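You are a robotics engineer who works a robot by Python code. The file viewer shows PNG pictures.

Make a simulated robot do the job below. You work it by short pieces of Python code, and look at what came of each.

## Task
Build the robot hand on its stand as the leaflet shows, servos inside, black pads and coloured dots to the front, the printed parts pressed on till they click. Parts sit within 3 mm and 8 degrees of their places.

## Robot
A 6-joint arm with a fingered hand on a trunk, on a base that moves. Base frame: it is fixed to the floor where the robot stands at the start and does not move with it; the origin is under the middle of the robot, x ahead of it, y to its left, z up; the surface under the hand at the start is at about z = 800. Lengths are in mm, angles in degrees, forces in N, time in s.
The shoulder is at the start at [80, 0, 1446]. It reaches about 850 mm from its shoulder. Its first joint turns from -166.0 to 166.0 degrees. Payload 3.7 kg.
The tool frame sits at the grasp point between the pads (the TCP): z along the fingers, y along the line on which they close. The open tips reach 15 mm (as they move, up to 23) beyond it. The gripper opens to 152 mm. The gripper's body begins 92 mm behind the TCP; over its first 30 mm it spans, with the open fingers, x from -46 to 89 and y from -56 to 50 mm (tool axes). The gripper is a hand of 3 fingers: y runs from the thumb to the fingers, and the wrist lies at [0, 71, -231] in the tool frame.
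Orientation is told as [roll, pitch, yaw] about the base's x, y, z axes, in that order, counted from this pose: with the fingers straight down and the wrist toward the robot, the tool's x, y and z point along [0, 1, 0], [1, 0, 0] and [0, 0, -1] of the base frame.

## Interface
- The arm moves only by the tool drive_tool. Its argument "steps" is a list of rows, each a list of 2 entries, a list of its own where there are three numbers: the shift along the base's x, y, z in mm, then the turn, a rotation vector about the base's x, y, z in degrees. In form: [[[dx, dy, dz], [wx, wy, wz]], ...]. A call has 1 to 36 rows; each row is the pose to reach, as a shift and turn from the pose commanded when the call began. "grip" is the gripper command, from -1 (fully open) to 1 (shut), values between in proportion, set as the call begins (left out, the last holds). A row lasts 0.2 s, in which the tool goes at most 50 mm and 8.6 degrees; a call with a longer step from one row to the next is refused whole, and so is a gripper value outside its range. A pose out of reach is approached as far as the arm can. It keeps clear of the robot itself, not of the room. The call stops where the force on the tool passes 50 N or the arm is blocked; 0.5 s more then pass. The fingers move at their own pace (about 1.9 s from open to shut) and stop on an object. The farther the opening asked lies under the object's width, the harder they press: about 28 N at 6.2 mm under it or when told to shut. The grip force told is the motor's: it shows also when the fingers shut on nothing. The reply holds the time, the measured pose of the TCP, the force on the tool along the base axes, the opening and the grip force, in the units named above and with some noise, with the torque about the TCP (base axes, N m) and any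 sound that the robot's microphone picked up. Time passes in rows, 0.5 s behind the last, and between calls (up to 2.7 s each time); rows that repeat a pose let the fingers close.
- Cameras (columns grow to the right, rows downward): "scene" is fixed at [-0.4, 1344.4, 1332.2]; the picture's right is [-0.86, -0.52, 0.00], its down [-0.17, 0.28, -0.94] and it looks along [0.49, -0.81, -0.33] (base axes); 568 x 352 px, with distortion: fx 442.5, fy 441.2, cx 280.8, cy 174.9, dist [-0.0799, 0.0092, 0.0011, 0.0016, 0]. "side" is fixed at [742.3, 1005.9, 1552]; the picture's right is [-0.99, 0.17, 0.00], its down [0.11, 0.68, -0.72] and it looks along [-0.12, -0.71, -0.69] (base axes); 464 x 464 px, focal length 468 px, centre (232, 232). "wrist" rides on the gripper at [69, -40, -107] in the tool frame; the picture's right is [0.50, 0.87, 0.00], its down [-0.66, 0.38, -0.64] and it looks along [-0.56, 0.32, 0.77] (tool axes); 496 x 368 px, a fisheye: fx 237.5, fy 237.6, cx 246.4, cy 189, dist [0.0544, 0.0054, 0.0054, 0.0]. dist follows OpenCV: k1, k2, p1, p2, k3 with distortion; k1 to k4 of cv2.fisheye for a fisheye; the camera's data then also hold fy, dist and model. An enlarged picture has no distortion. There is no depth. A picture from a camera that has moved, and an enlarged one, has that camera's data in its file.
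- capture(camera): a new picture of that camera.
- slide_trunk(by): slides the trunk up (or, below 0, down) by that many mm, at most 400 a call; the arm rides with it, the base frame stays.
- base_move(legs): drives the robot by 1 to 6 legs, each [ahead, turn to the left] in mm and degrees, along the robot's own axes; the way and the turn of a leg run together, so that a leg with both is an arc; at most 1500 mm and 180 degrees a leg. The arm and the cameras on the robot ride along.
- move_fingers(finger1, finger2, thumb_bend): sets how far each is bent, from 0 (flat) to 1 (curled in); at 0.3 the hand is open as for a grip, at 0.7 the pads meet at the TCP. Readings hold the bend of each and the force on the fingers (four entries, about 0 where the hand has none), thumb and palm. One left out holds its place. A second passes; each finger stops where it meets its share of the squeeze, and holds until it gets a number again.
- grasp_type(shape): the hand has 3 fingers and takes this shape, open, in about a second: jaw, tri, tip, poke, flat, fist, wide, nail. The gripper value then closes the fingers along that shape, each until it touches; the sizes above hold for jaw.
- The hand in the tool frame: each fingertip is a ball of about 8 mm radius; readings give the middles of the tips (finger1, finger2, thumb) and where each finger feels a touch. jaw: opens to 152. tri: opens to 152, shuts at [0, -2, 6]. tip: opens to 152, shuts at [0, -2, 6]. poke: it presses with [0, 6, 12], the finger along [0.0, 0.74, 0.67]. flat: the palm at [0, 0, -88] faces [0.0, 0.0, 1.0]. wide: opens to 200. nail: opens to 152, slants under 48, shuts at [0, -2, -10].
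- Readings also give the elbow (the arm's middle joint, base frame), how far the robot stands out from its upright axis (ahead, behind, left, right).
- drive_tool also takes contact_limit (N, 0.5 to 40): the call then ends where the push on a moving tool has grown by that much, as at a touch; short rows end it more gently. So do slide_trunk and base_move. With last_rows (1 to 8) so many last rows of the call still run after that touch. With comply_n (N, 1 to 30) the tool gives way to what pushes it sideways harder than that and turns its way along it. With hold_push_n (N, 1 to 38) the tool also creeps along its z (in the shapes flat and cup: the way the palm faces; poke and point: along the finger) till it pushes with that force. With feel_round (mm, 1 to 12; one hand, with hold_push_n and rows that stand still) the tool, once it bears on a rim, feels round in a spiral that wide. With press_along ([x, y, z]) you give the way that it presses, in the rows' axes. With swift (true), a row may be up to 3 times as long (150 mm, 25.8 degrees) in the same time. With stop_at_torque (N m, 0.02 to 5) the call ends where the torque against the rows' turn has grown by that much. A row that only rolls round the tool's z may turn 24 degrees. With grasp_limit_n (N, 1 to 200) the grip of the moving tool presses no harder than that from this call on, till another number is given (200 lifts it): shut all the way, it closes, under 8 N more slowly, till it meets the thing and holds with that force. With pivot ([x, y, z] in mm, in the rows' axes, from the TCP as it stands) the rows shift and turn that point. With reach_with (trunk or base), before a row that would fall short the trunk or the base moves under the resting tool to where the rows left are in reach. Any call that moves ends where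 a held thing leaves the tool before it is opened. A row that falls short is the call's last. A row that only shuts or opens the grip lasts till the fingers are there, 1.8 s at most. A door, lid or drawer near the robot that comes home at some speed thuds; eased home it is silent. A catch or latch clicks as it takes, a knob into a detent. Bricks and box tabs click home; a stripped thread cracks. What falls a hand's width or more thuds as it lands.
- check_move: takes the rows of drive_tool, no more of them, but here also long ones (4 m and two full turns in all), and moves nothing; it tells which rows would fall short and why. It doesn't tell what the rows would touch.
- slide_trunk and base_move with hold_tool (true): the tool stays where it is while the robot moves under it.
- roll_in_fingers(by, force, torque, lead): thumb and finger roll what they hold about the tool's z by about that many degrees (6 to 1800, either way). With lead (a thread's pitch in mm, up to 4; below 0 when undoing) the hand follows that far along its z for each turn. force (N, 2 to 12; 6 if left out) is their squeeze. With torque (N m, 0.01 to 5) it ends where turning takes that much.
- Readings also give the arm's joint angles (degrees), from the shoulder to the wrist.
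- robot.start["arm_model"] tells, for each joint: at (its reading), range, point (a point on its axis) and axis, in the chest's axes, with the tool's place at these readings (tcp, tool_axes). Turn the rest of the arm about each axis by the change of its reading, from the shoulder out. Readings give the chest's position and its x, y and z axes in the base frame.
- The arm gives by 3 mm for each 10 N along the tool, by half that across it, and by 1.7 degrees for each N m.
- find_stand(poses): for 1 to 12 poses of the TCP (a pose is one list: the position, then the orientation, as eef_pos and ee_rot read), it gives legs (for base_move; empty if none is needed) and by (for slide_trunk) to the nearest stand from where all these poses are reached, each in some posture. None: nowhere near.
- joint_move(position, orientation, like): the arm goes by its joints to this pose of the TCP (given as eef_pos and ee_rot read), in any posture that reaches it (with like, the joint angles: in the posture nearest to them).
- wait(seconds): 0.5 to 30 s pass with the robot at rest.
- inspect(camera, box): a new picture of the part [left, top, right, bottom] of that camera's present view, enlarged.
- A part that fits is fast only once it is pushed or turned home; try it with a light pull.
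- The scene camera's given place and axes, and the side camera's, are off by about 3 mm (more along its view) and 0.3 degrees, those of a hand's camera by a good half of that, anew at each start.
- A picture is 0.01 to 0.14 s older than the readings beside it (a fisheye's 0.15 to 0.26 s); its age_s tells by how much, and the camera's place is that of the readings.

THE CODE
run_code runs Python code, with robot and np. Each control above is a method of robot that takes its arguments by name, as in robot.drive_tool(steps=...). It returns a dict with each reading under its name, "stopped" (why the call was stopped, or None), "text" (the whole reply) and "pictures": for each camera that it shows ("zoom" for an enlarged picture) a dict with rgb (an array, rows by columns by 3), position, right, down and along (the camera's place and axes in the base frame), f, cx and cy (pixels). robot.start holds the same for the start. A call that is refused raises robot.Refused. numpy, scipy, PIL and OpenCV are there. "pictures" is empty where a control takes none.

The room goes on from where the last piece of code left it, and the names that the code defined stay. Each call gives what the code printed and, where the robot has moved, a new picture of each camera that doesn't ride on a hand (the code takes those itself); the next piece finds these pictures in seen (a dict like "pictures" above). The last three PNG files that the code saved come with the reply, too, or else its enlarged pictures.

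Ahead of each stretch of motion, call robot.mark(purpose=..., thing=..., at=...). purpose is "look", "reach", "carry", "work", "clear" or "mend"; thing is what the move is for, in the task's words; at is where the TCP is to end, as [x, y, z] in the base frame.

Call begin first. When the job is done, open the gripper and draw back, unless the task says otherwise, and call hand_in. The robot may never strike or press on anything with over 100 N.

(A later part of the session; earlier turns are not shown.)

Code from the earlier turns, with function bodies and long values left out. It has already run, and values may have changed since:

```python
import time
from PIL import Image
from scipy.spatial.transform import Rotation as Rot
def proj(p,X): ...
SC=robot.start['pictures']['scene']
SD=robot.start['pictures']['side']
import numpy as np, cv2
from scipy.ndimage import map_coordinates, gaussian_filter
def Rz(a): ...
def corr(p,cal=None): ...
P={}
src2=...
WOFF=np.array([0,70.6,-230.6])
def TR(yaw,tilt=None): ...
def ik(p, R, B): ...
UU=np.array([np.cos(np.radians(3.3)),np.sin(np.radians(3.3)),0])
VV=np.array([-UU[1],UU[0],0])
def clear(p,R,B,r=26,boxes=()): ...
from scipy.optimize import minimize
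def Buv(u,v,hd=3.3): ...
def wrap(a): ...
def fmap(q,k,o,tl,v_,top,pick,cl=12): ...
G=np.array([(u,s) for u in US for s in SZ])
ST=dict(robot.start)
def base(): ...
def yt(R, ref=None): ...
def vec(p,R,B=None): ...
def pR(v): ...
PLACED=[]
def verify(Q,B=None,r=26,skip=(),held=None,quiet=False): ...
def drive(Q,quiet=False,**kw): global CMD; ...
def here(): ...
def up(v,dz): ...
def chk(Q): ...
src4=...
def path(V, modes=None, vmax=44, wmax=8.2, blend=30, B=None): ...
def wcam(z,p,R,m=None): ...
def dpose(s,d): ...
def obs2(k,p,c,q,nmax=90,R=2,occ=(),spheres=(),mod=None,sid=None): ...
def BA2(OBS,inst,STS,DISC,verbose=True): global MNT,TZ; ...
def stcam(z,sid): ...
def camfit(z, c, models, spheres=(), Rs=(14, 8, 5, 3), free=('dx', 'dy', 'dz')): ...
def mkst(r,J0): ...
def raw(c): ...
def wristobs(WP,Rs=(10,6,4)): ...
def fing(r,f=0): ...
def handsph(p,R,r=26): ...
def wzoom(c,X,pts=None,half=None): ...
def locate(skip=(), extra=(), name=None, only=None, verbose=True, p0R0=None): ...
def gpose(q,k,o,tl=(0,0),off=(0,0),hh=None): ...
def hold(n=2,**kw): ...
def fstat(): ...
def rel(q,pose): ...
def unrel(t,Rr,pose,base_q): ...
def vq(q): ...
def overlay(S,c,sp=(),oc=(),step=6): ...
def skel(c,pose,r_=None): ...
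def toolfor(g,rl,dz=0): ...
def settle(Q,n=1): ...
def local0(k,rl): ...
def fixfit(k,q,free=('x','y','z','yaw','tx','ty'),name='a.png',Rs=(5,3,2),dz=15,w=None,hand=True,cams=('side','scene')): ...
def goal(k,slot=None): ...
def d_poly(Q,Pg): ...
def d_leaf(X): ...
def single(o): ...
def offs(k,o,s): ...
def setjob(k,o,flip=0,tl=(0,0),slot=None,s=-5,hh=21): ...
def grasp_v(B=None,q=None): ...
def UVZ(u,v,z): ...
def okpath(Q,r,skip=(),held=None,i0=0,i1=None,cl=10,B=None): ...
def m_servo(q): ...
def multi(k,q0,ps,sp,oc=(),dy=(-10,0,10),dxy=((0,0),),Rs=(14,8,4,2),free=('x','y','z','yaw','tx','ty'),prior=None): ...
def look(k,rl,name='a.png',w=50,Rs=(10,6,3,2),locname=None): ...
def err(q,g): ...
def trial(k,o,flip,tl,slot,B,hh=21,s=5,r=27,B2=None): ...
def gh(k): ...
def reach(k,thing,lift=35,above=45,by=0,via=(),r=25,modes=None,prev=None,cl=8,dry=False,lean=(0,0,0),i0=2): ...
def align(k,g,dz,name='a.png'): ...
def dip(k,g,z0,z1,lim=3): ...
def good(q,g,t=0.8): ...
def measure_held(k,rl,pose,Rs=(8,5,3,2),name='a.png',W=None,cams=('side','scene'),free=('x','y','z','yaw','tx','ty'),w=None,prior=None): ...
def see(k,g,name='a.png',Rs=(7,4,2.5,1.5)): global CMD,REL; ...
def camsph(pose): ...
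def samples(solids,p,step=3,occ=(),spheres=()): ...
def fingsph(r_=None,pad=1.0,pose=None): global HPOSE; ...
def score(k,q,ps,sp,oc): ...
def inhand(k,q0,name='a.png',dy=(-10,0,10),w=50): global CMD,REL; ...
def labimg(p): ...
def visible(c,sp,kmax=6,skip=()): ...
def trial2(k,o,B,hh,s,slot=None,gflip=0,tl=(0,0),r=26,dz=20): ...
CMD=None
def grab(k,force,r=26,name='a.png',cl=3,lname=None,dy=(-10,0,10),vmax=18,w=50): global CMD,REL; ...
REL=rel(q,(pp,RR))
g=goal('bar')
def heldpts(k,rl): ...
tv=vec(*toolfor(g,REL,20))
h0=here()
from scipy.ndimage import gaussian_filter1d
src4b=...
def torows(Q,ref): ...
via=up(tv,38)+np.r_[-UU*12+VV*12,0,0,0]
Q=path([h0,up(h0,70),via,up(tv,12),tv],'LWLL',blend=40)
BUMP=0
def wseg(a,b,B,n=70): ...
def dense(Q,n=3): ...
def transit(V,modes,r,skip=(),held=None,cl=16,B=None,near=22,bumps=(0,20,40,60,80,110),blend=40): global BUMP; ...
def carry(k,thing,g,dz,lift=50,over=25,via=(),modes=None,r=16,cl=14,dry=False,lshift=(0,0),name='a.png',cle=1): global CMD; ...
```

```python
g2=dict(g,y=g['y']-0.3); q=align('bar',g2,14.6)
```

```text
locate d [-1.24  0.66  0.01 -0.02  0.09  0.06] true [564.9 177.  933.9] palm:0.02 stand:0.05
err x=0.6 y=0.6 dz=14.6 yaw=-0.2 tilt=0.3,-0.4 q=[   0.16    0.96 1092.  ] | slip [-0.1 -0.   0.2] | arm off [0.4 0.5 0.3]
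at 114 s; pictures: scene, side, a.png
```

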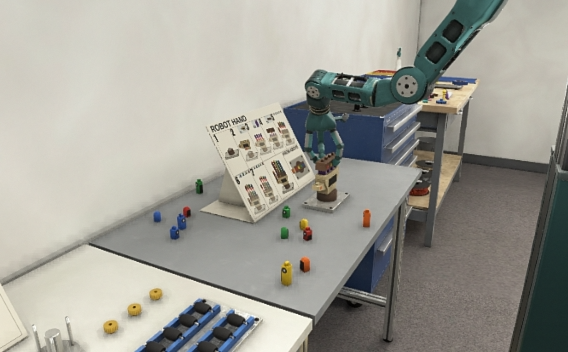

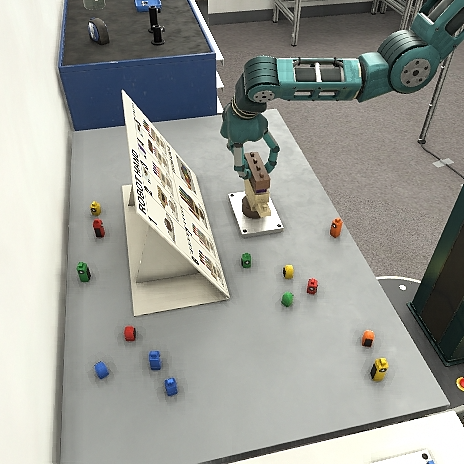

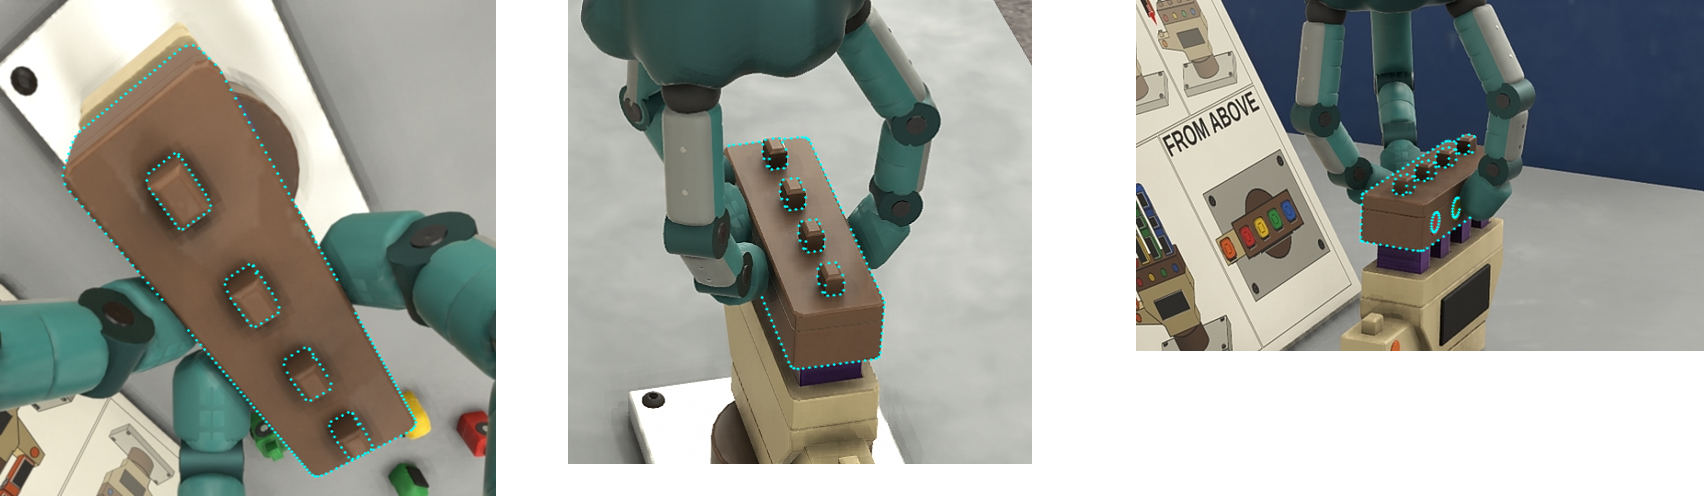

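```python
def press(k,thing,g,z0,lim=10,z1=-2.5):
    tv=vec(*toolfor(g,REL,z0)); n=int(np.ceil((z0-z1)/2)); Q=np.array([tv]+[up(tv,-d) for d in np.linspace(0,z0-z1,n+1)[1:]])
    t=chk(Q)
    if not t.startswith('every'): print(t); return
    robot.mark(purpose='work',thing=thing,at=toolfor(g,REL)[0].round().tolist())
    r=drive(Q,contact_limit=lim,quiet=True); print('press:',r['eef_pos'],'F',r['force'],'heard',r.get('heard'),'stop',(r['stopped'] or '')[:20],'seat tcp',toolfor(g,REL)[0].round(1)); fstat(); return r
r=press('bar','knuckle bar',g2,14); q=see('bar',g)
```

```text
press: [565.4, 175.6, 920.0] F [-0.3, 1.9, 5.4] heard snap stop  seat tcp [564.4 176.4 919.2]
tips [[33.4, 18.3, 6.0], [-10.2, 6.2, 0.1], [-0.4, -11.5, 0.9]] r [38.1 11.9 11.5] ff [32.0, 19.0, 0.1, 0.0, 12.6, 0.0] bend [0.54, 0.71, 0.64] {'touch': [[28.9, 16.4, 5.9], [-6.1, 8.5, 6.7], [5.6, -10.3, 2.1]]}
locate d [-0.9   1.07 -0.84  0.1   0.02  0.02] true [564.5 176.7 919.2] palm:0.02 stand:0.06
err x=-0.0 y=-0.1 dz=0.2 yaw=-0.2 tilt=-0.1,0.1 q=[  0.15   0.95 957.  ] | slip [ 0.2  0.1 -0.3] | arm off [0.1 0.2 2.5]
at 117 s; pictures: scene, side, a.png
```

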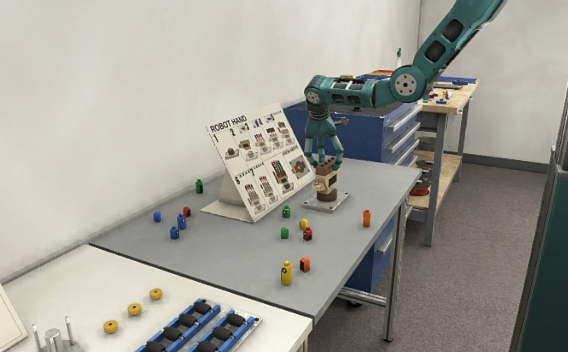

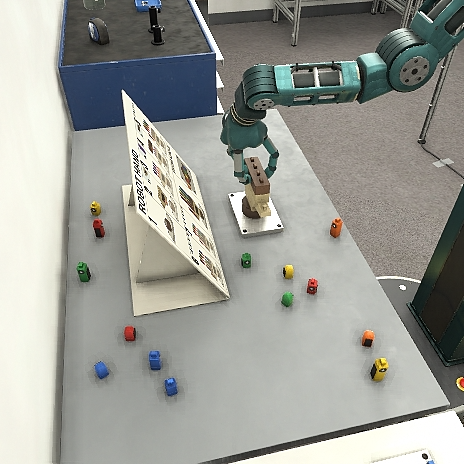

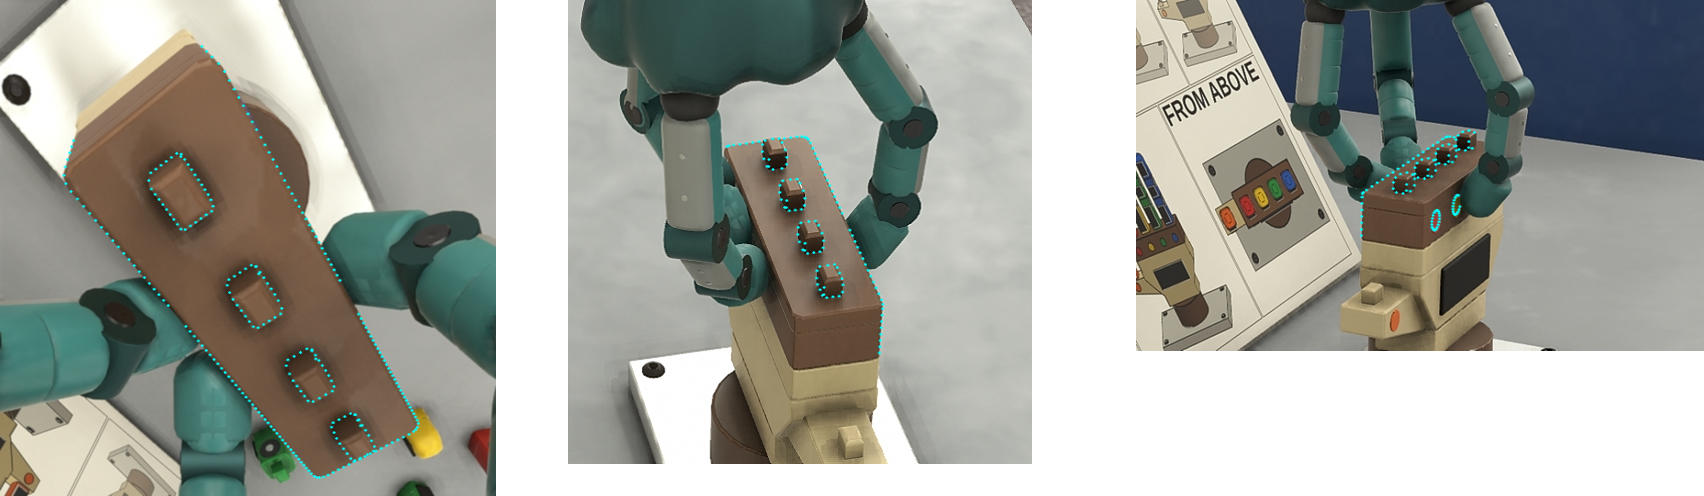

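```python
def pull(amount=None):
    fz=ST['force'][2]; a=amount or min(5.5,2.0+max(0,fz)*0.45); v=here(); z0=ST['eef_pos'][2]
    r=drive(np.array([up(v,a*t) for t in (.5,1,1,1)]),quiet=True); print('pull: cmd +%.1f'%a,'moved %.1f'%(r['eef_pos'][2]-z0),'F',r['force'],'mean',r.get('mean force'),'heard',r.get('heard')); return r
r=pull()
P['bar'].update(goal('bar'),tx=0,ty=0); P['bar']['z']+=0.1; PLACED.append('bar')
for k in ('s1','s2','s3','s4'): SERV=globals().setdefault('SERV',{}); SERV[k]=P.pop(k)
print(err(fixfit('bar',P['bar'],name=None),goal('bar')))
```

```text
pull: cmd +4.4 moved 0.2 F [0.6, -0.6, -3.3] mean [0.34, 0.39, -2.98] heard None
err x=-0.0 y=-0.4 dz=0.0 yaw=-0.2 tilt=-0.0,-0.1 q=[  0.16   0.93 400.  ]
at 118 s; pictures: scene, side, 680_zoom.png, 681_zoom.png, 682_zoom.png
```

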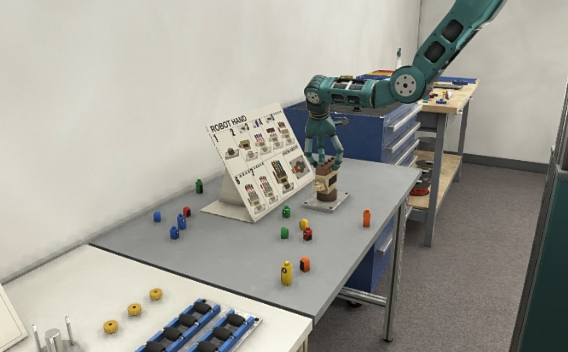

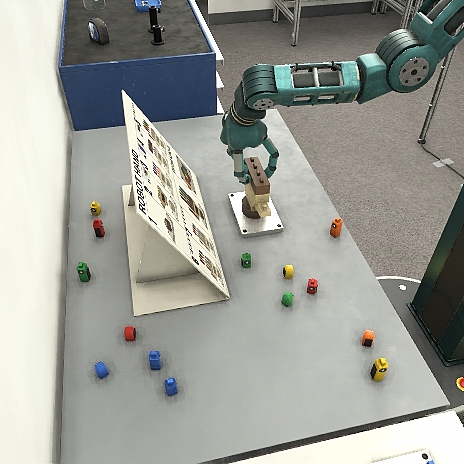

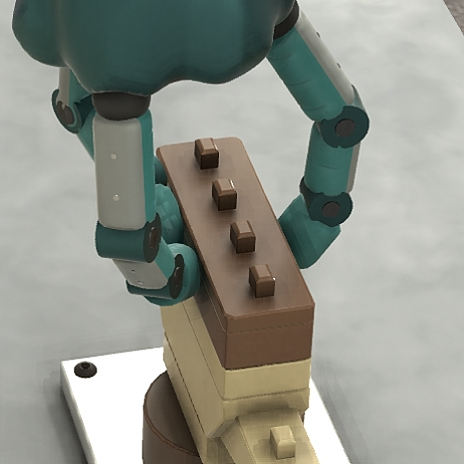

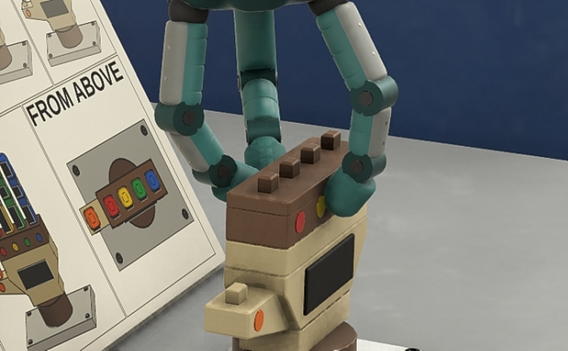

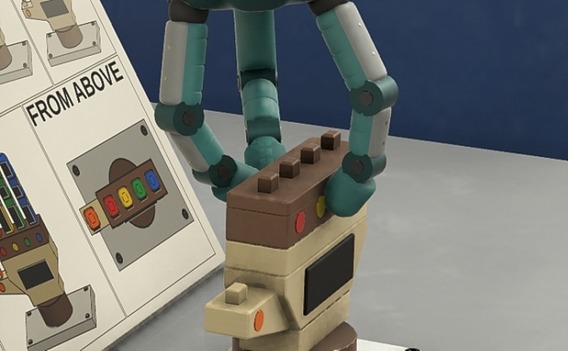

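```python
B=base(); print(B, ST['trunk travel left (down, up)'])
for du in (0,-12,-25,-40):
    Bq=(*(np.array(B[:2])+du*UU[:2]),B[2],B[3]); print('du',du)
    for o,tl in ((-150,(0,0)),(-150,(0,4)),(-150,(0,7)),(-30,(0,0))):
        p,R=gpose(goal('o1'),'o1',o,tl,(0,0),34); print('  ',tl,trial2('o1',o,Bq,34,0,tl=tl,dz=12),'d',round(ik(p,R,Bq)['d']),'j6 at +0,+12,+30',[round(ik(p+[0,0,z],R,Bq)['j'][4]) for z in (0,12,30)])
Image.new('RGB',(8,8)).save('a.png')
```

```text
(26.55, 244.8, 3.6, 1476.7) [-837.0, 3.0]
du 0
   (0, 0) o1 o=-150 pick yaw 148 mg 41 near 49 col | place yaw 33 mg -2 col 196 d 594 j6 at +0,+12,+30 [-113, -117, -122]
   (0, 4) o1 o=-150 pick yaw 148 mg 41 near 51 col | place yaw 33 mg -3 col 187 d 578 j6 at +0,+12,+30 [-115, -118, -123]
   (0, 7) o1 o=-150 pick yaw 148 mg 39 near 54 col | place yaw 33 mg -3 col 181 d 567 j6 at +0,+12,+30 [-116, -118, -122]
   (0, 0) o1 o=-30 pick yaw -92 mg 18 near 86 stand | place yaw 153 mg 27 col 140 d 496 j6 at +0,+12,+30 [-64, -66, -70]
du -12
   (0, 0) o1 o=-150 pick yaw 148 mg 43 near 60 col | place yaw 33 mg 2 col 204 d 604 j6 at +0,+12,+30 [-107, -113, -119]
   (0, 4) o1 o=-150 pick yaw 148 mg 42 near 63 col | place yaw 33 mg -1 col 193 d 588 j6 at +0,+12,+30 [-112, -116, -120]
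   (0, 7) o1 o=-150 pick yaw 148 mg 38 near 66 col | place yaw 33 mg -1 col 186 d 577 j6 at +0,+12,+30 [-113, -116, -120]
   (0, 0) o1 o=-30 pick yaw -92 mg 18 near 86 stand | place yaw 153 mg 27 col 145 d 505 j6 at +0,+12,+30 [-63, -66, -69]
du -25
   (0, 0) o1 o=-150 pick yaw 148 mg 44 near 72 col | place yaw 33 mg -8 col 218 d 615 j6 at +0,+12,+30 [-102, -103, -114]
   (0, 4) o1 o=-150 pick yaw 148 mg 41 near 75 col | place yaw 33 mg 3 col 201 d 599 j6 at +0,+12,+30 [-107, -112, -117]
   (0, 7) o1 o=-150 pick yaw 148 mg 38 near 77 stand | place yaw 33 mg 2 col 193 d 587 j6 at +0,+12,+30 [-110, -113, -118]
   (0, 0) o1 o=-30 pick yaw -92 mg 19 near 86 stand | place yaw 153 mg 28 col 151 d 515 j6 at +0,+12,+30 [-62, -65, -68]
du -40
   (0, 0) o1 o=-150 pick yaw 148 mg 44 near 84 stand | place yaw 33 mg -21 col 219 d 628 j6 at +0,+12,+30 [-102, -103, -105]
   (0, 4) o1 o=-150 pick yaw 148 mg 40 near 80 stand | place yaw 33 mg -5 col 214 d 612 j6 at +0,+12,+30 [-98, -103, -112]
   (0, 7) o1 o=-150 pick yaw 148 mg 38 near 77 stand | place yaw 33 mg 6 col 202 d 600 j6 at +0,+12,+30 [-104, -109, -114]
   (0, 0) o1 o=-30 pick yaw -92 mg 19 near 86 stand | place yaw 153 mg 28 col 157 d 527 j6 at +0,+12,+30 [-61, -63, -67]
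at 118 s; pictures: a.png
```

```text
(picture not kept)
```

```python
def farpose(k,o,x,B3,hh,dmax=601):
    q=P[k]; R=TR(q['yaw']+o,x[:2]); p=np.array([q['x'],q['y'],q['z']+hh])-R[:,2]*6
    kk=ik(p,R,(*B3,1400)); rho=np.hypot(*(kk['W']-kk['S'])[:2]); sz=min(1478,kk['W'][2]+np.sqrt(max(0,dmax**2-rho**2)))
    return p,R,(*B3,sz)
def faropt(k,o,B3,hh,pen=0.5):
    def f(x):
        p,R,B=farpose(k,o,x,B3,hh); kk,c=clear(p,R,B,24); return -(min(c['leaf'],c['wall']+2,22)-pen*np.hypot(*x)+3*min(0,kk['mg']-5))
    s=min((minimize(f,x0,method='Nelder-Mead',options=dict(initial_simplex=np.array([x0,x0+[5,0],x0+[0,-5]]),xatol=.3,fatol=.3,maxfev=60)) for x0 in (np.array([0,-8.]),np.array([2,4.]))),key=lambda s:s.fun)
    p,R,B=farpose(k,o,s.x,B3,hh); kk,c=clear(p,R,B,24); return s.x,c['leaf'],c['wall']+2,B[3],kk['mg']
t0=time.time(); FO={}
for k,hh in (('g1',33),('r1',33),('y2',20)):
    for v_ in ((243,) if k=='g1' else (130,243)):
        for o in range(-180,180,30):
            x,cl,cw,sz,mg=faropt(k,o,Buv(398,v_),hh); FO[k,v_,o]=(x,cl,cw,sz,mg)
            if min(cl,cw)>4:
                tl=(Rz(-P[k]['yaw'])@[*x,0])[:2]; a=fmap(goal(k),k,o,tl,243,985,False)
                print(k,'v',v_,'o',o,single(o),'pick %.0f place %.0f'%(wrap(P[k]['yaw']+o),wrap(183+o)),'tilt',x.round(),'leaf %.0f wall %.0f sz %.0f mg %.0f'%(cl,cw,sz,mg),'| place',a.sum(),G[a].max(0) if a.any() else '')
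print(time.time()-t0)
```

```text
g1 v 243 o -180 (2, 0) pick -10 place 3 tilt [  5. -21.] leaf 24 wall 15 sz 1463 mg 6 | place 0 
g1 v 243 o -150 (0, -90) pick 20 place 33 tilt [ -3. -22.] leaf 18 wall 14 sz 1465 mg 6 | place 9 [ -40. 1474.]
r1 v 130 o -150 (0, -90) pick -71 place 33 tilt [-1. -6.] leaf 16 wall 16 sz 1478 mg 6 | place 0 
r1 v 130 o -120 (1, -180) pick -41 place 63 tilt [ 1. -9.] leaf 19 wall 19 sz 1459 mg 6 | place 0 
r1 v 130 o -90 (2, 90) pick -11 place 93 tilt [ 1. -7.] leaf 5 wall 5 sz 1429 mg 6 | place 40 [ 100. 1474.]
r1 v 130 o -60 (0, 0) pick 19 place 123 tilt [ 0. -7.] leaf 5 wall 5 sz 1428 mg 6 | place 149 [ 260. 1474.]
r1 v 130 o 0 (2, -180) pick 79 place -177 tilt [-0.  2.] leaf 9 wall 9 sz 1435 mg 6 | place 8 [ 220. 1474.]
r1 v 130 o 30 (0, 90) pick 109 place -147 tilt [6. 6.] leaf 21 wall 21 sz 1472 mg 6 | place 169 [ 260. 1474.]
r1 v 130 o 60 (1, 0) pick 139 place -117 tilt [-1. 10.] leaf 13 wall 13 sz 1478 mg 10 | place 126 [ 260. 1474.]
r1 v 243 o -150 (0, -90) pick -71 place 33 tilt [-5. -6.] leaf 16 wall 16 sz 1457 mg 6 | place 0 
r1 v 243 o -120 (1, -180) pick -41 place 63 tilt [-2. -9.] leaf 19 wall 19 sz 1435 mg 6 | place 1 [ -20. 1474.]
r1 v 243 o -90 (2, 90) pick -11 place 93 tilt [ 1. -7.] leaf 5 wall 5 sz 1406 mg 6 | place 39 [ 100. 1474.]
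r1 v 243 o -60 (0, 0) pick 19 place 123 tilt [ 0. -7.] leaf 5 wall 5 sz 1419 mg 6 | place 149 [ 260. 1474.]
r1 v 243 o 0 (2, -180) pick 79 place -177 tilt [-0.  2.] leaf 9 wall 9 sz 1441 mg 6 | place 8 [ 220. 1474.]
r1 v 243 o 30 (0, 90) pick 109 place -147 tilt [6. 6.] leaf 21 wall 21 sz 1469 mg 6 | place 168 [ 260. 1474.]
r1 v 243 o 60 (1, 0) pick 139 place -117 tilt [ 5. 10.] leaf 14 wall 14 sz 1478 mg 11 | place 104 [ 280. 1474.]
y2 v 130 o -30 (1, -90) pick -53 place 153 tilt [-4. -9.] leaf 9 wall 9 sz 1439 mg 6 | place 134 [ 180. 1474.]
y2 v 130 o 0 (2, -180) pick -23 place -177 tilt [-2. -9.] leaf 11 wall 11 sz 1414 mg 6 | place 22 [ 280. 1474.]
y2 v 130 o 30 (0, 90) pick 7 place -147 tilt [ 0. -9.] leaf 4 wall 4 sz 1410 mg 6 | place 134 [ 300. 1474.]
y2 v 130 o 120 (0, -180) pick 97 place -57 tilt [4. 2.] leaf 9 wall 9 sz 1452 mg 6 | place 0 
y2 v 130 o 150 (1, 90) pick 127 place -27 tilt [7. 7.] leaf 10 wall 12 sz 1470 mg 6 | place 0 
y2 v 243 o -30 (1, -90) pick -53 place 153 tilt [-13.  -6.] leaf 6 wall 6 sz 1393 mg 6 | place 126 [ 180. 1474.]
y2 v 243 o 0 (2, -180) pick -23 place -177 tilt [ -9. -11.] leaf 7 wall 21 sz 1396 mg 6 | place 16 [ 320. 1474.]
y2 v 243 o 120 (0, -180) pick 97 place -57 tilt [6. 2.] leaf 7 wall 10 sz 1430 mg 6 | place 0 
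y2 v 243 o 150 (1, 90) pick 127 place -27 tilt [5. 9.] leaf 7 wall 7 sz 1431 mg 6 | place 0 
17.100545167922974
at 118 s; pictures: none, as the robot has not moved
```

```python
Xw=UVZ(1005,620,1010)
print(proj(SD,Xw),proj(SC,Xw))
def avg(cam,box,n=6):
    z=robot.inspect(camera=cam,box=box)['pictures']['zoom']; acc=z['rgb'].astype(np.float32)
    for i in range(n-1): acc+=robot.inspect(camera=cam,box=box)['pictures']['zoom']['rgb']
    z=corr(z); z['g']=(acc/n).mean(2); return z
ws=avg('side',[0,60,75,464]); wc=avg('scene',[20,60,260,250])
vv,zz_=np.meshgrid(np.arange(-350,640,3.),np.arange(1200,815,-3.))
def unwarp(c,u):
    X=(UU*u)[None]+vv.reshape(-1,1)*VV+zz_.reshape(-1,1)*np.array([0,0,1.]); uv=proj(c,X); h_,w_=c['g'].shape
    ok=(uv[:,0]>1)&(uv[:,0]<w_-2)&(uv[:,1]>1)&(uv[:,1]<h_-2); return map_coordinates(c['g'],[uv[:,1],uv[:,0]],order=1).reshape(vv.shape),ok.reshape(vv.shape)
def hp(a,m): 
    m=m.astype(float); f=lambda s:gaussian_filter(a*m,s)/np.maximum(gaussian_filter(m,s),1e-3); return (f(2)-f(12))*m
a,ma=unwarp(ws,1005); b,mb=unwarp(wc,1005)
im=np.vstack([np.clip(128+hp(a,ma)*40,0,255),np.clip(128+hp(b,mb)*40,0,255)]).astype(np.uint8); Image.fromarray(cv2.resize(im,None,fx=3,fy=3)).save('a.png')
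```

```text
[[ 10.05 385.68]] [[ 92.07 155.69]]
at 118 s; pictures: a.png
```

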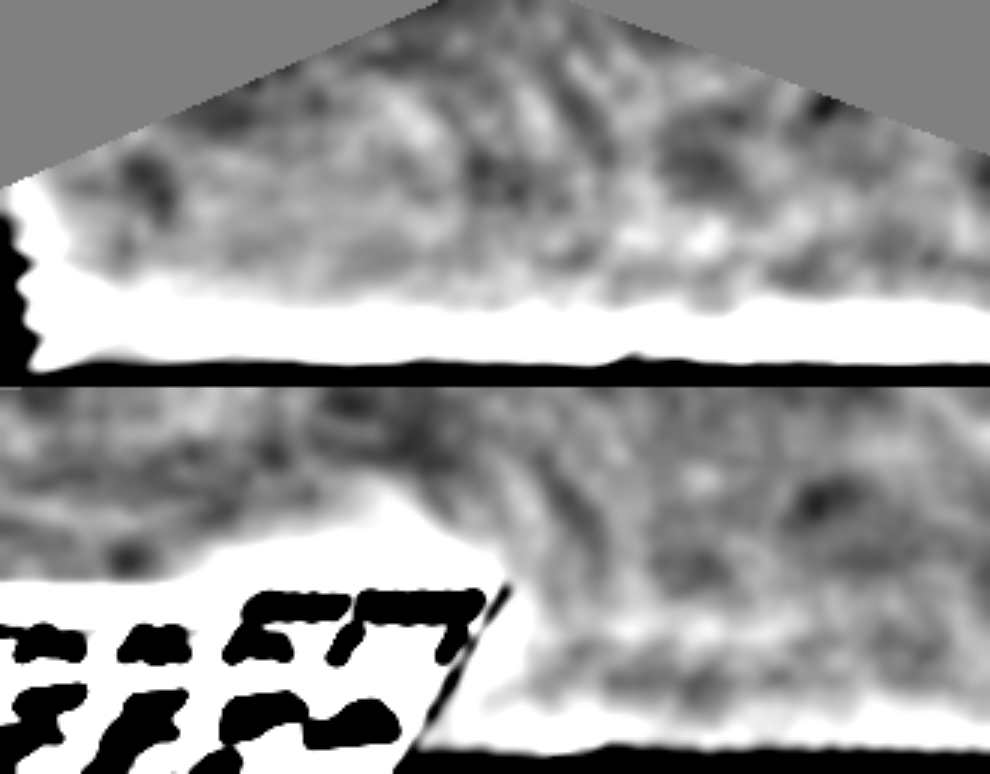

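```python
reg=(vv>190)&(vv<620)&(zz_>925)&(zz_<1160)
from scipy.ndimage import binary_erosion
for u_ in range(998,1022,2):
    a,ma=unwarp(ws,u_); b,mb=unwarp(wc,u_); m=reg&binary_erosion(ma,iterations=3)&mb
    A=hp(a,m)[m];B_=hp(b,m)[m]; print(u_,round(float(np.corrcoef(A,B_)[0,1]),3),end=' | ')
Image.new('RGB',(8,8)).save('a.png')
```

```text
998 0.676 | 1000 0.729 | 1002 0.791 | 1004 0.853 | 1006 0.897 | 1008 0.905 | 1010 0.861 | 1012 0.761 | 1014 0.62 | 1016 0.469 | 1018 0.332 | 1020 0.216 |
at 118 s; pictures: a.png
```

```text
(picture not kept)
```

```python
src2b=src2[src2.index('def clear('):].replace('1003','1006'); exec(src2b)
def farpose2(k,o,x,v_,hh,dmax=602):
    q=P[k]; R=TR(q['yaw']+o,x[:2]); p=np.array([q['x'],q['y'],q['z']+hh])-R[:,2]*6; W=p+R@WOFF; u=398
    dv=W@VV-v_; rho=np.sqrt(max(0,dmax**2-(1478-W[2])**2-dv**2)); u=min(398,W@UU-rho-79.9)
    B3=Buv(u,v_); kk=ik(p,R,(*B3,1400)); rho=np.hypot(*(kk['W']-kk['S'])[:2]); sz=min(1478,W[2]+np.sqrt(max(0,dmax**2-rho**2)))
    return p,R,(*B3,sz),u
def faropt2(k,o,v_,hh,pen=0.4):
    def f(x):
        p,R,B,u=farpose2(k,o,x,v_,hh); kk,c=clear(p,R,B,24); return -(min(c['leaf'],c['wall'],20)-pen*np.hypot(*x)+3*min(0,kk['mg']-4))
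    s=min((minimize(f,x0,method='Nelder-Mead',options=dict(initial_simplex=np.array([x0,x0+[5,0],x0+[0,-5]]),xatol=.3,fatol=.3,maxfev=60)) for x0 in (np.array([0,-18.]),np.array([2,2.]))),key=lambda s:s.fun)
    p,R,B,u=farpose2(k,o,s.x,v_,hh); kk,c=clear(p,R,B,24); return s.x,c['leaf'],c['wall'],B[3],u
def placebest(k,o,tl,hh,v_,hd=3.3):
    p,R=gpose(goal(k),k,o,tl,(0,0),hh); best=(-99,)
    for u_ in range(-160,300,10):
        m=min(ik(p+[0,0,z],R,(*Buv(u_,v_,hd),1478))['mg'] for z in (-3,14))
        if m>best[0]: best=(round(m),u_)
    return best
for k,hh,vs in (('g1',31,(243,)),('r1',33,(243,)),('y2',20,(130,243))):
  for v_ in vs:
    for o in range(-180,180,30):
        x,cl,cw,sz,u_=faropt2(k,o,v_,hh)
        if min(cl,cw)>5:
            tl=(Rz(-P[k]['yaw'])@[*x,0])[:2]
            print(k,v_,'o',o,single(o),'pick %.0f place %.0f'%(wrap(P[k]['yaw']+o),wrap(183+o)),'tilt',x.round(),'leaf %.0f wall %.0f sz %.0f u %.0f'%(cl,cw,sz,u_),'| place (mg,u) v243',placebest(k,o,tl,hh,243),'v400',placebest(k,o,tl,hh,400),'v50',placebest(k,o,tl,hh,50))
```

```text
g1 243 o -180 (2, 0) pick -10 place 3 tilt [  7. -24.] leaf 19 wall 18 sz 1477 u 398 | place (mg,u) v243 (8, -50) v400 (8, 30) v50 (10, -70)
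g1 243 o -150 (0, -90) pick 20 place 33 tilt [ -5. -25.] leaf 16 wall 16 sz 1470 u 398 | place (mg,u) v243 (17, -80) v400 (22, -20) v50 (11, -80)
g1 243 o 150 (1, 90) pick -40 place -27 tilt [  0. -26.] leaf 6 wall 6 sz 1478 u 381 | place (mg,u) v243 (9, -60) v400 (6, 10) v50 (15, -80)
r1 243 o -150 (0, -90) pick -71 place 33 tilt [-5. -7.] leaf 17 wall 17 sz 1460 u 398 | place (mg,u) v243 (1, -10) v400 (5, 30) v50 (-1, 0)
r1 243 o -120 (1, -180) pick -41 place 63 tilt [-1. -8.] leaf 19 wall 19 sz 1432 u 398 | place (mg,u) v243 (9, -10) v400 (16, 30) v50 (1, 10)
r1 243 o -60 (0, 0) pick 19 place 123 tilt [-0. -6.] leaf 5 wall 5 sz 1419 u 398 | place (mg,u) v243 (39, -50) v400 (35, -20) v50 (29, -30)
r1 243 o 0 (2, -180) pick 79 place -177 tilt [-0.  2.] leaf 9 wall 9 sz 1441 u 398 | place (mg,u) v243 (12, 260) v400 (33, 190) v50 (25, 210)
r1 243 o 30 (0, 90) pick 109 place -147 tilt [3. 5.] leaf 20 wall 23 sz 1475 u 398 | place (mg,u) v243 (35, -70) v400 (40, -10) v50 (12, -80)
r1 243 o 60 (1, 0) pick 139 place -117 tilt [7. 8.] leaf 17 wall 17 sz 1478 u 385 | place (mg,u) v243 (30, -40) v400 (23, 10) v50 (39, -20)
y2 130 o -30 (1, -90) pick -53 place 153 tilt [-6. -9.] leaf 11 wall 11 sz 1447 u 398 | place (mg,u) v243 (17, -70) v400 (12, 290) v50 (33, -30)
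y2 130 o 0 (2, -180) pick -23 place -177 tilt [ 0. -8.] leaf 11 wall 11 sz 1411 u 398 | place (mg,u) v243 (11, 250) v400 (26, 130) v50 (16, 240)
y2 130 o 120 (0, -180) pick 97 place -57 tilt [5. 2.] leaf 11 wall 11 sz 1457 u 398 | place (mg,u) v243 (3, -40) v400 (-1, 20) v50 (12, -40)
y2 130 o 150 (1, 90) pick 127 place -27 tilt [7. 7.] leaf 12 wall 12 sz 1470 u 398 | place (mg,u) v243 (-1, -50) v400 (-2, 10) v50 (2, -40)
y2 243 o -30 (1, -90) pick -53 place 153 tilt [-14. -10.] leaf 9 wall 11 sz 1420 u 398 | place (mg,u) v243 (14, -50) v400 (11, 290) v50 (33, -30)
y2 243 o 0 (2, -180) pick -23 place -177 tilt [ -7. -11.] leaf 8 wall 22 sz 1394 u 398 | place (mg,u) v243 (12, 270) v400 (23, 100) v50 (15, 260)
y2 243 o 120 (0, -180) pick 97 place -57 tilt [7. 2.] leaf 9 wall 11 sz 1430 u 398 | place (mg,u) v243 (4, -40) v400 (-1, 20) v50 (11, -40)
y2 243 o 150 (1, 90) pick 127 place -27 tilt [5. 9.] leaf 8 wall 8 sz 1434 u 398 | place (mg,u) v243 (1, -50) v400 (-1, 10) v50 (5, -50)
at 118 s; pictures: none, as the robot has not moved
```

```python
for x0 in (-5,-10,-15,-20,-25):
    row=[]
    for y0 in (-4,-6,-8,-10):
        x=np.array([x0,y0]); p,R,B,u_=farpose2('r1',-150,x,243,31); kk,c=clear(p,R,B,24); tl=(Rz(-P['r1']['yaw'])@[*x,0])[:2]
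        row.append(f"({x0},{y0}) leaf {c['leaf']:.0f} wall {c['wall']:.0f} sz {B[3]:.0f} u {u_:.0f} pl {placebest('r1',-150,tl,31,243)}")
    print(' | '.join(row))
```

```text
(-5,-4) leaf 16 wall 14 sz 1444 u 398 pl (1, -10) | (-5,-6) leaf 15 wall 16 sz 1455 u 398 pl (1, -10) | (-5,-8) leaf 13 wall 19 sz 1464 u 398 pl (2, -10) | (-5,-10) leaf 11 wall 21 sz 1473 u 398 pl (-1, 0)
(-10,-4) leaf 20 wall 14 sz 1454 u 398 pl (4, -30) | (-10,-6) leaf 19 wall 16 sz 1464 u 398 pl (5, -30) | (-10,-8) leaf 17 wall 18 sz 1474 u 398 pl (4, -30) | (-10,-10) leaf 14 wall 20 sz 1478 u 394 pl (3, -20)
(-15,-4) leaf 23 wall 13 sz 1461 u 398 pl (8, -50) | (-15,-6) leaf 22 wall 16 sz 1471 u 398 pl (7, -50) | (-15,-8) leaf 19 wall 18 sz 1478 u 396 pl (6, -40) | (-15,-10) leaf 15 wall 20 sz 1478 u 388 pl (7, -40)
(-20,-4) leaf 23 wall 13 sz 1464 u 398 pl (10, -60) | (-20,-6) leaf 22 wall 16 sz 1474 u 398 pl (10, -60) | (-20,-8) leaf 18 wall 18 sz 1478 u 393 pl (11, -60) | (-20,-10) leaf 14 wall 20 sz 1478 u 385 pl (11, -60)
(-25,-4) leaf 21 wall 12 sz 1465 u 398 pl (15, -80) | (-25,-6) leaf 21 wall 15 sz 1475 u 398 pl (15, -80) | (-25,-8) leaf 17 wall 17 sz 1478 u 393 pl (13, -70) | (-25,-10) leaf 13 wall 20 sz 1478 u 385 pl (14, -70)
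at 118 s; pictures: none, as the robot has not moved
```

```python
import inspect as _insp, types
from PIL import Image
names=[n for n,v in list(globals().items()) if isinstance(v,types.FunctionType)]
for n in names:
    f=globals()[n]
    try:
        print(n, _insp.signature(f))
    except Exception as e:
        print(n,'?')
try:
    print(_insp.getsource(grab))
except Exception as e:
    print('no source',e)
print({k:{a:(round(b,1) if isinstance(b,float) else b) for a,b in v.items()} for k,v in P.items()})
print(PLACED)
Image.new('RGB',(8,8)).save('a.png')
```

```text
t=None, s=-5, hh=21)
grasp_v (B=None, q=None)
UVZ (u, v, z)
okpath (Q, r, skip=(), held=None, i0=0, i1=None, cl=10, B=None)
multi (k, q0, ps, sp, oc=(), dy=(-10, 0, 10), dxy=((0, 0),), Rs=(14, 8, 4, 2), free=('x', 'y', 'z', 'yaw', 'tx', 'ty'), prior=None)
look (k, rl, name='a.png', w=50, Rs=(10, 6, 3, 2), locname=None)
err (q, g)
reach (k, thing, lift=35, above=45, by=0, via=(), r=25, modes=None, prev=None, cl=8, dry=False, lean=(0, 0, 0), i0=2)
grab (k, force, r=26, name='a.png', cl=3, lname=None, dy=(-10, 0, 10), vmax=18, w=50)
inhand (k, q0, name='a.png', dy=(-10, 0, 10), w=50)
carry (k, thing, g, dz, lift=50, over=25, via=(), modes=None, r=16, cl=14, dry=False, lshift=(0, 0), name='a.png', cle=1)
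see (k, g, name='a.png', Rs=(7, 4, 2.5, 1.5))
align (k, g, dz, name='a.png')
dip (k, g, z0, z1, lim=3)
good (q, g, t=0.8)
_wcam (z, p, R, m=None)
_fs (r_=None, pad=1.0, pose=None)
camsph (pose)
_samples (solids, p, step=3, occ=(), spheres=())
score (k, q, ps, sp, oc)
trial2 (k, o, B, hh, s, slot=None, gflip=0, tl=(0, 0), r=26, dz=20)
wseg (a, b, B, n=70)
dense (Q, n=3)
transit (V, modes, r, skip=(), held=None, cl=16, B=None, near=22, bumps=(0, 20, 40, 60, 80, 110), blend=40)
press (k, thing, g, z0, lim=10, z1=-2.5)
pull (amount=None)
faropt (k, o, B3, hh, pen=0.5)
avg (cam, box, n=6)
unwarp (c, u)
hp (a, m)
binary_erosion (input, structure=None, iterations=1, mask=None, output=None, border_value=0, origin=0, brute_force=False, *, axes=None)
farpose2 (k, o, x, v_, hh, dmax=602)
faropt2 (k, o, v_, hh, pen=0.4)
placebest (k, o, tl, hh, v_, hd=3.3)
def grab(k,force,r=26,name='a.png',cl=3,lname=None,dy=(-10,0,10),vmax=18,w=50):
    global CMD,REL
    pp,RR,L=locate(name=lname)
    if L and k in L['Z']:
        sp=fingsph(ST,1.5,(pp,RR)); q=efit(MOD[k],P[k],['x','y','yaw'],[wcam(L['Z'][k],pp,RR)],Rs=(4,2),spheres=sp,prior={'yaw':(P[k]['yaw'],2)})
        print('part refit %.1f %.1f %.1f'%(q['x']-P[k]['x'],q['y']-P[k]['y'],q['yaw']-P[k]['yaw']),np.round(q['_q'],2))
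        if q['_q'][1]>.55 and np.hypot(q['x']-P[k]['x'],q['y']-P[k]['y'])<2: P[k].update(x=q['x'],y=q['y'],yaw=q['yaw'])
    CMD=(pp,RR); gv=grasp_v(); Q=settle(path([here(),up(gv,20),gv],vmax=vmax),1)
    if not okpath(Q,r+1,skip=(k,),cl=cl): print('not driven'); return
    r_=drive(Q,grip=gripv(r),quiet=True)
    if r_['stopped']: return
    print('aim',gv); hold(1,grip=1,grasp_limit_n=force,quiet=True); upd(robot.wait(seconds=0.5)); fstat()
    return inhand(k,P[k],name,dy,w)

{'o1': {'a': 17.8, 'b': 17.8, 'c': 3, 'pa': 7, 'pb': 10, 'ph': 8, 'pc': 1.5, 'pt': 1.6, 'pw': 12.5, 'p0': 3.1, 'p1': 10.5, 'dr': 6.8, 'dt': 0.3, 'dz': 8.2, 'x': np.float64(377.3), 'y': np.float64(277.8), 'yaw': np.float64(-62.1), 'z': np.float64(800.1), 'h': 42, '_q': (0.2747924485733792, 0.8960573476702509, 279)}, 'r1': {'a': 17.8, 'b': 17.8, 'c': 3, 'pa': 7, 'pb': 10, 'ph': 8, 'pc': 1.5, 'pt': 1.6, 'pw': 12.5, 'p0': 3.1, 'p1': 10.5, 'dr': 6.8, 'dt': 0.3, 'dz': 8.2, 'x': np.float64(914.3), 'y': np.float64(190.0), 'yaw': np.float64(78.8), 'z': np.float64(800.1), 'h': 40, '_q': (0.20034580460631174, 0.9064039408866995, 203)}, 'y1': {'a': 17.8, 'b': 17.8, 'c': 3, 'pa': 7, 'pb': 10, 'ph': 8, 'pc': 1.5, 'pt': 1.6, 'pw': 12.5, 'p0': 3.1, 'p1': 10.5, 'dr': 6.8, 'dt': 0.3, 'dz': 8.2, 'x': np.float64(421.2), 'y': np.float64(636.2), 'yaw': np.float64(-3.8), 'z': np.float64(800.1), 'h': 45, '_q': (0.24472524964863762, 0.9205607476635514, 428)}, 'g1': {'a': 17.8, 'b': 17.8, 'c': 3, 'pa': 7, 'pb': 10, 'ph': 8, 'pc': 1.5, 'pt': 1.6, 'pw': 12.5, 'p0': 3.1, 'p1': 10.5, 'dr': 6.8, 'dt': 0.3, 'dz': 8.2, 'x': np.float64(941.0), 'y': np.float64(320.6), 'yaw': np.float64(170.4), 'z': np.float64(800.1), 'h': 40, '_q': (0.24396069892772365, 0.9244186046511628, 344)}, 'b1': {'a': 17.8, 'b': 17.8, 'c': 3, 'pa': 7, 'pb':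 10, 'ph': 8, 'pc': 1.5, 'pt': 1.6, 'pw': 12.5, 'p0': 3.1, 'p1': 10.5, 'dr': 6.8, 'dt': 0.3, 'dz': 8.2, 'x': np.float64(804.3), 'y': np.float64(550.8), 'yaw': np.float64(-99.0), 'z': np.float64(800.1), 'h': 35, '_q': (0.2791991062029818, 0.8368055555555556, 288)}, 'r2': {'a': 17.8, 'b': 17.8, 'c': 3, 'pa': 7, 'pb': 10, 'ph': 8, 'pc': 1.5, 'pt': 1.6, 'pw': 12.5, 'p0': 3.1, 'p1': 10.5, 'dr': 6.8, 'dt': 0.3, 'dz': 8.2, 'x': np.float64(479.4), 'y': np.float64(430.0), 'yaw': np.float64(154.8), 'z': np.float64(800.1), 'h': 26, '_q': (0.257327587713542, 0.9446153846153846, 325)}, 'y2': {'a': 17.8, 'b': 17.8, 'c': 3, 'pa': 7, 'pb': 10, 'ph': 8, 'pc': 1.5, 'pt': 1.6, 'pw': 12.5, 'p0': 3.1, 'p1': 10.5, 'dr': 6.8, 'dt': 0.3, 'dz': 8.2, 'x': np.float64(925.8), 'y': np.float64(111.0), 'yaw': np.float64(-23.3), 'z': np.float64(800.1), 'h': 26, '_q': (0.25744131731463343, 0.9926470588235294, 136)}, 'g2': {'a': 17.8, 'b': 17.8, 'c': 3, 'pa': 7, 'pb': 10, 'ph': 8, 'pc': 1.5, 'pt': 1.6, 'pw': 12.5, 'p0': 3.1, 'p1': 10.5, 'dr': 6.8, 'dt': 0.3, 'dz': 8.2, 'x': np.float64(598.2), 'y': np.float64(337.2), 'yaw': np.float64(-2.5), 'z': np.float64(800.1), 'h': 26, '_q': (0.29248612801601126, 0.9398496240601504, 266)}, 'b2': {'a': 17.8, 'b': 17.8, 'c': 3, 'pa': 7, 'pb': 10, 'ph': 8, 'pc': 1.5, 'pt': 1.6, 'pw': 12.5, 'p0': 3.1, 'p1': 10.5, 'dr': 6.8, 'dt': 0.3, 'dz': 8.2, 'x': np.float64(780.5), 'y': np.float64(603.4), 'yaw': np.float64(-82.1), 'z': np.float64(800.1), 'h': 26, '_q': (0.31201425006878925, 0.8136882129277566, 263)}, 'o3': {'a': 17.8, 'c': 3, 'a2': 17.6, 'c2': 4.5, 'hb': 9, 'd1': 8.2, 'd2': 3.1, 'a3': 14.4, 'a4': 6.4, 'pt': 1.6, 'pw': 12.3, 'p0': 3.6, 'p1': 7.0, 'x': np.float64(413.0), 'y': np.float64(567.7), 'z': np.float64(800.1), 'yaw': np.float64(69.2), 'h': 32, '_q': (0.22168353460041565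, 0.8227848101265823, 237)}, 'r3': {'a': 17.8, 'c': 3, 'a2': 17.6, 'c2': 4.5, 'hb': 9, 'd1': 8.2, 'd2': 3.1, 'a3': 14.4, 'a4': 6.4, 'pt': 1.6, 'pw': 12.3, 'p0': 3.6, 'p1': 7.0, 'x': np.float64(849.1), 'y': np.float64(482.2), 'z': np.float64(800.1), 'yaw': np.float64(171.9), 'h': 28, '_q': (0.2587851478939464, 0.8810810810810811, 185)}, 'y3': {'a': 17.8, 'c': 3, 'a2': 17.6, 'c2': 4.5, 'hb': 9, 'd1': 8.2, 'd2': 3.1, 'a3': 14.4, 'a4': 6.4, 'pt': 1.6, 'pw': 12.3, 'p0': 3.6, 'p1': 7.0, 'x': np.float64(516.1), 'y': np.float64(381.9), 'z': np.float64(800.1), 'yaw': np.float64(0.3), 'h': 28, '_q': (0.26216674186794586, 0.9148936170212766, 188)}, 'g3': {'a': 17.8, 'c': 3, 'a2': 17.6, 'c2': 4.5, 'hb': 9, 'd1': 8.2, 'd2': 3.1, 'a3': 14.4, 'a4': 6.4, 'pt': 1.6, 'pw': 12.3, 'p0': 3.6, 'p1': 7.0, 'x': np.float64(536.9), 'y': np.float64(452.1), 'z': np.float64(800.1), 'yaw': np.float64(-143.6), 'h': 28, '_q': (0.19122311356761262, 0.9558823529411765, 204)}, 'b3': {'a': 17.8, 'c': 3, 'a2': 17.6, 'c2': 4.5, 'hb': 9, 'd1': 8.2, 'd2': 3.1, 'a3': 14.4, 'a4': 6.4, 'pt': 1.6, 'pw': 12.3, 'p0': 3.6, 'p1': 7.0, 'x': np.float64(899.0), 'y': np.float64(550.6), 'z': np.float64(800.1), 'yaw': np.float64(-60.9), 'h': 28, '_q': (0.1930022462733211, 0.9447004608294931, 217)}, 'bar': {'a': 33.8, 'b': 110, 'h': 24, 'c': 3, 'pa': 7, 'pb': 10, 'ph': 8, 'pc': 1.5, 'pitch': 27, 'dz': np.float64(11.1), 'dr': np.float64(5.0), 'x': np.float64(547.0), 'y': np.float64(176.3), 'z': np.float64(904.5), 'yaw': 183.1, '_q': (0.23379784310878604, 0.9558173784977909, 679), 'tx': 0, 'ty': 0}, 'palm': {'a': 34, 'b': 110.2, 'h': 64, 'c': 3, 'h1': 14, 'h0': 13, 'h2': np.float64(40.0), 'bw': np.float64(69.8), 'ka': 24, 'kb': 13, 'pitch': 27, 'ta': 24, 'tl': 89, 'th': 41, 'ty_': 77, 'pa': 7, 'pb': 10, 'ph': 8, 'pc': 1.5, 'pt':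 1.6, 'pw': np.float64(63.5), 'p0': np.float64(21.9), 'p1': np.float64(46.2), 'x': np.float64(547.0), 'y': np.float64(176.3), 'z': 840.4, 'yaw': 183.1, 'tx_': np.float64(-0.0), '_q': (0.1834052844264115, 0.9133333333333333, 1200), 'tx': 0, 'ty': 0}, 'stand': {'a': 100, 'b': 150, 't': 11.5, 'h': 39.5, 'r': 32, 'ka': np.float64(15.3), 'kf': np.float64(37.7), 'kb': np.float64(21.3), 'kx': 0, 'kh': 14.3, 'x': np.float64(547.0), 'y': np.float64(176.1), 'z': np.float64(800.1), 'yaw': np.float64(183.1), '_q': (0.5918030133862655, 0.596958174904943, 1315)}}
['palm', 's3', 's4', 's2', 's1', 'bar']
at 118 s; pictures: a.png
```

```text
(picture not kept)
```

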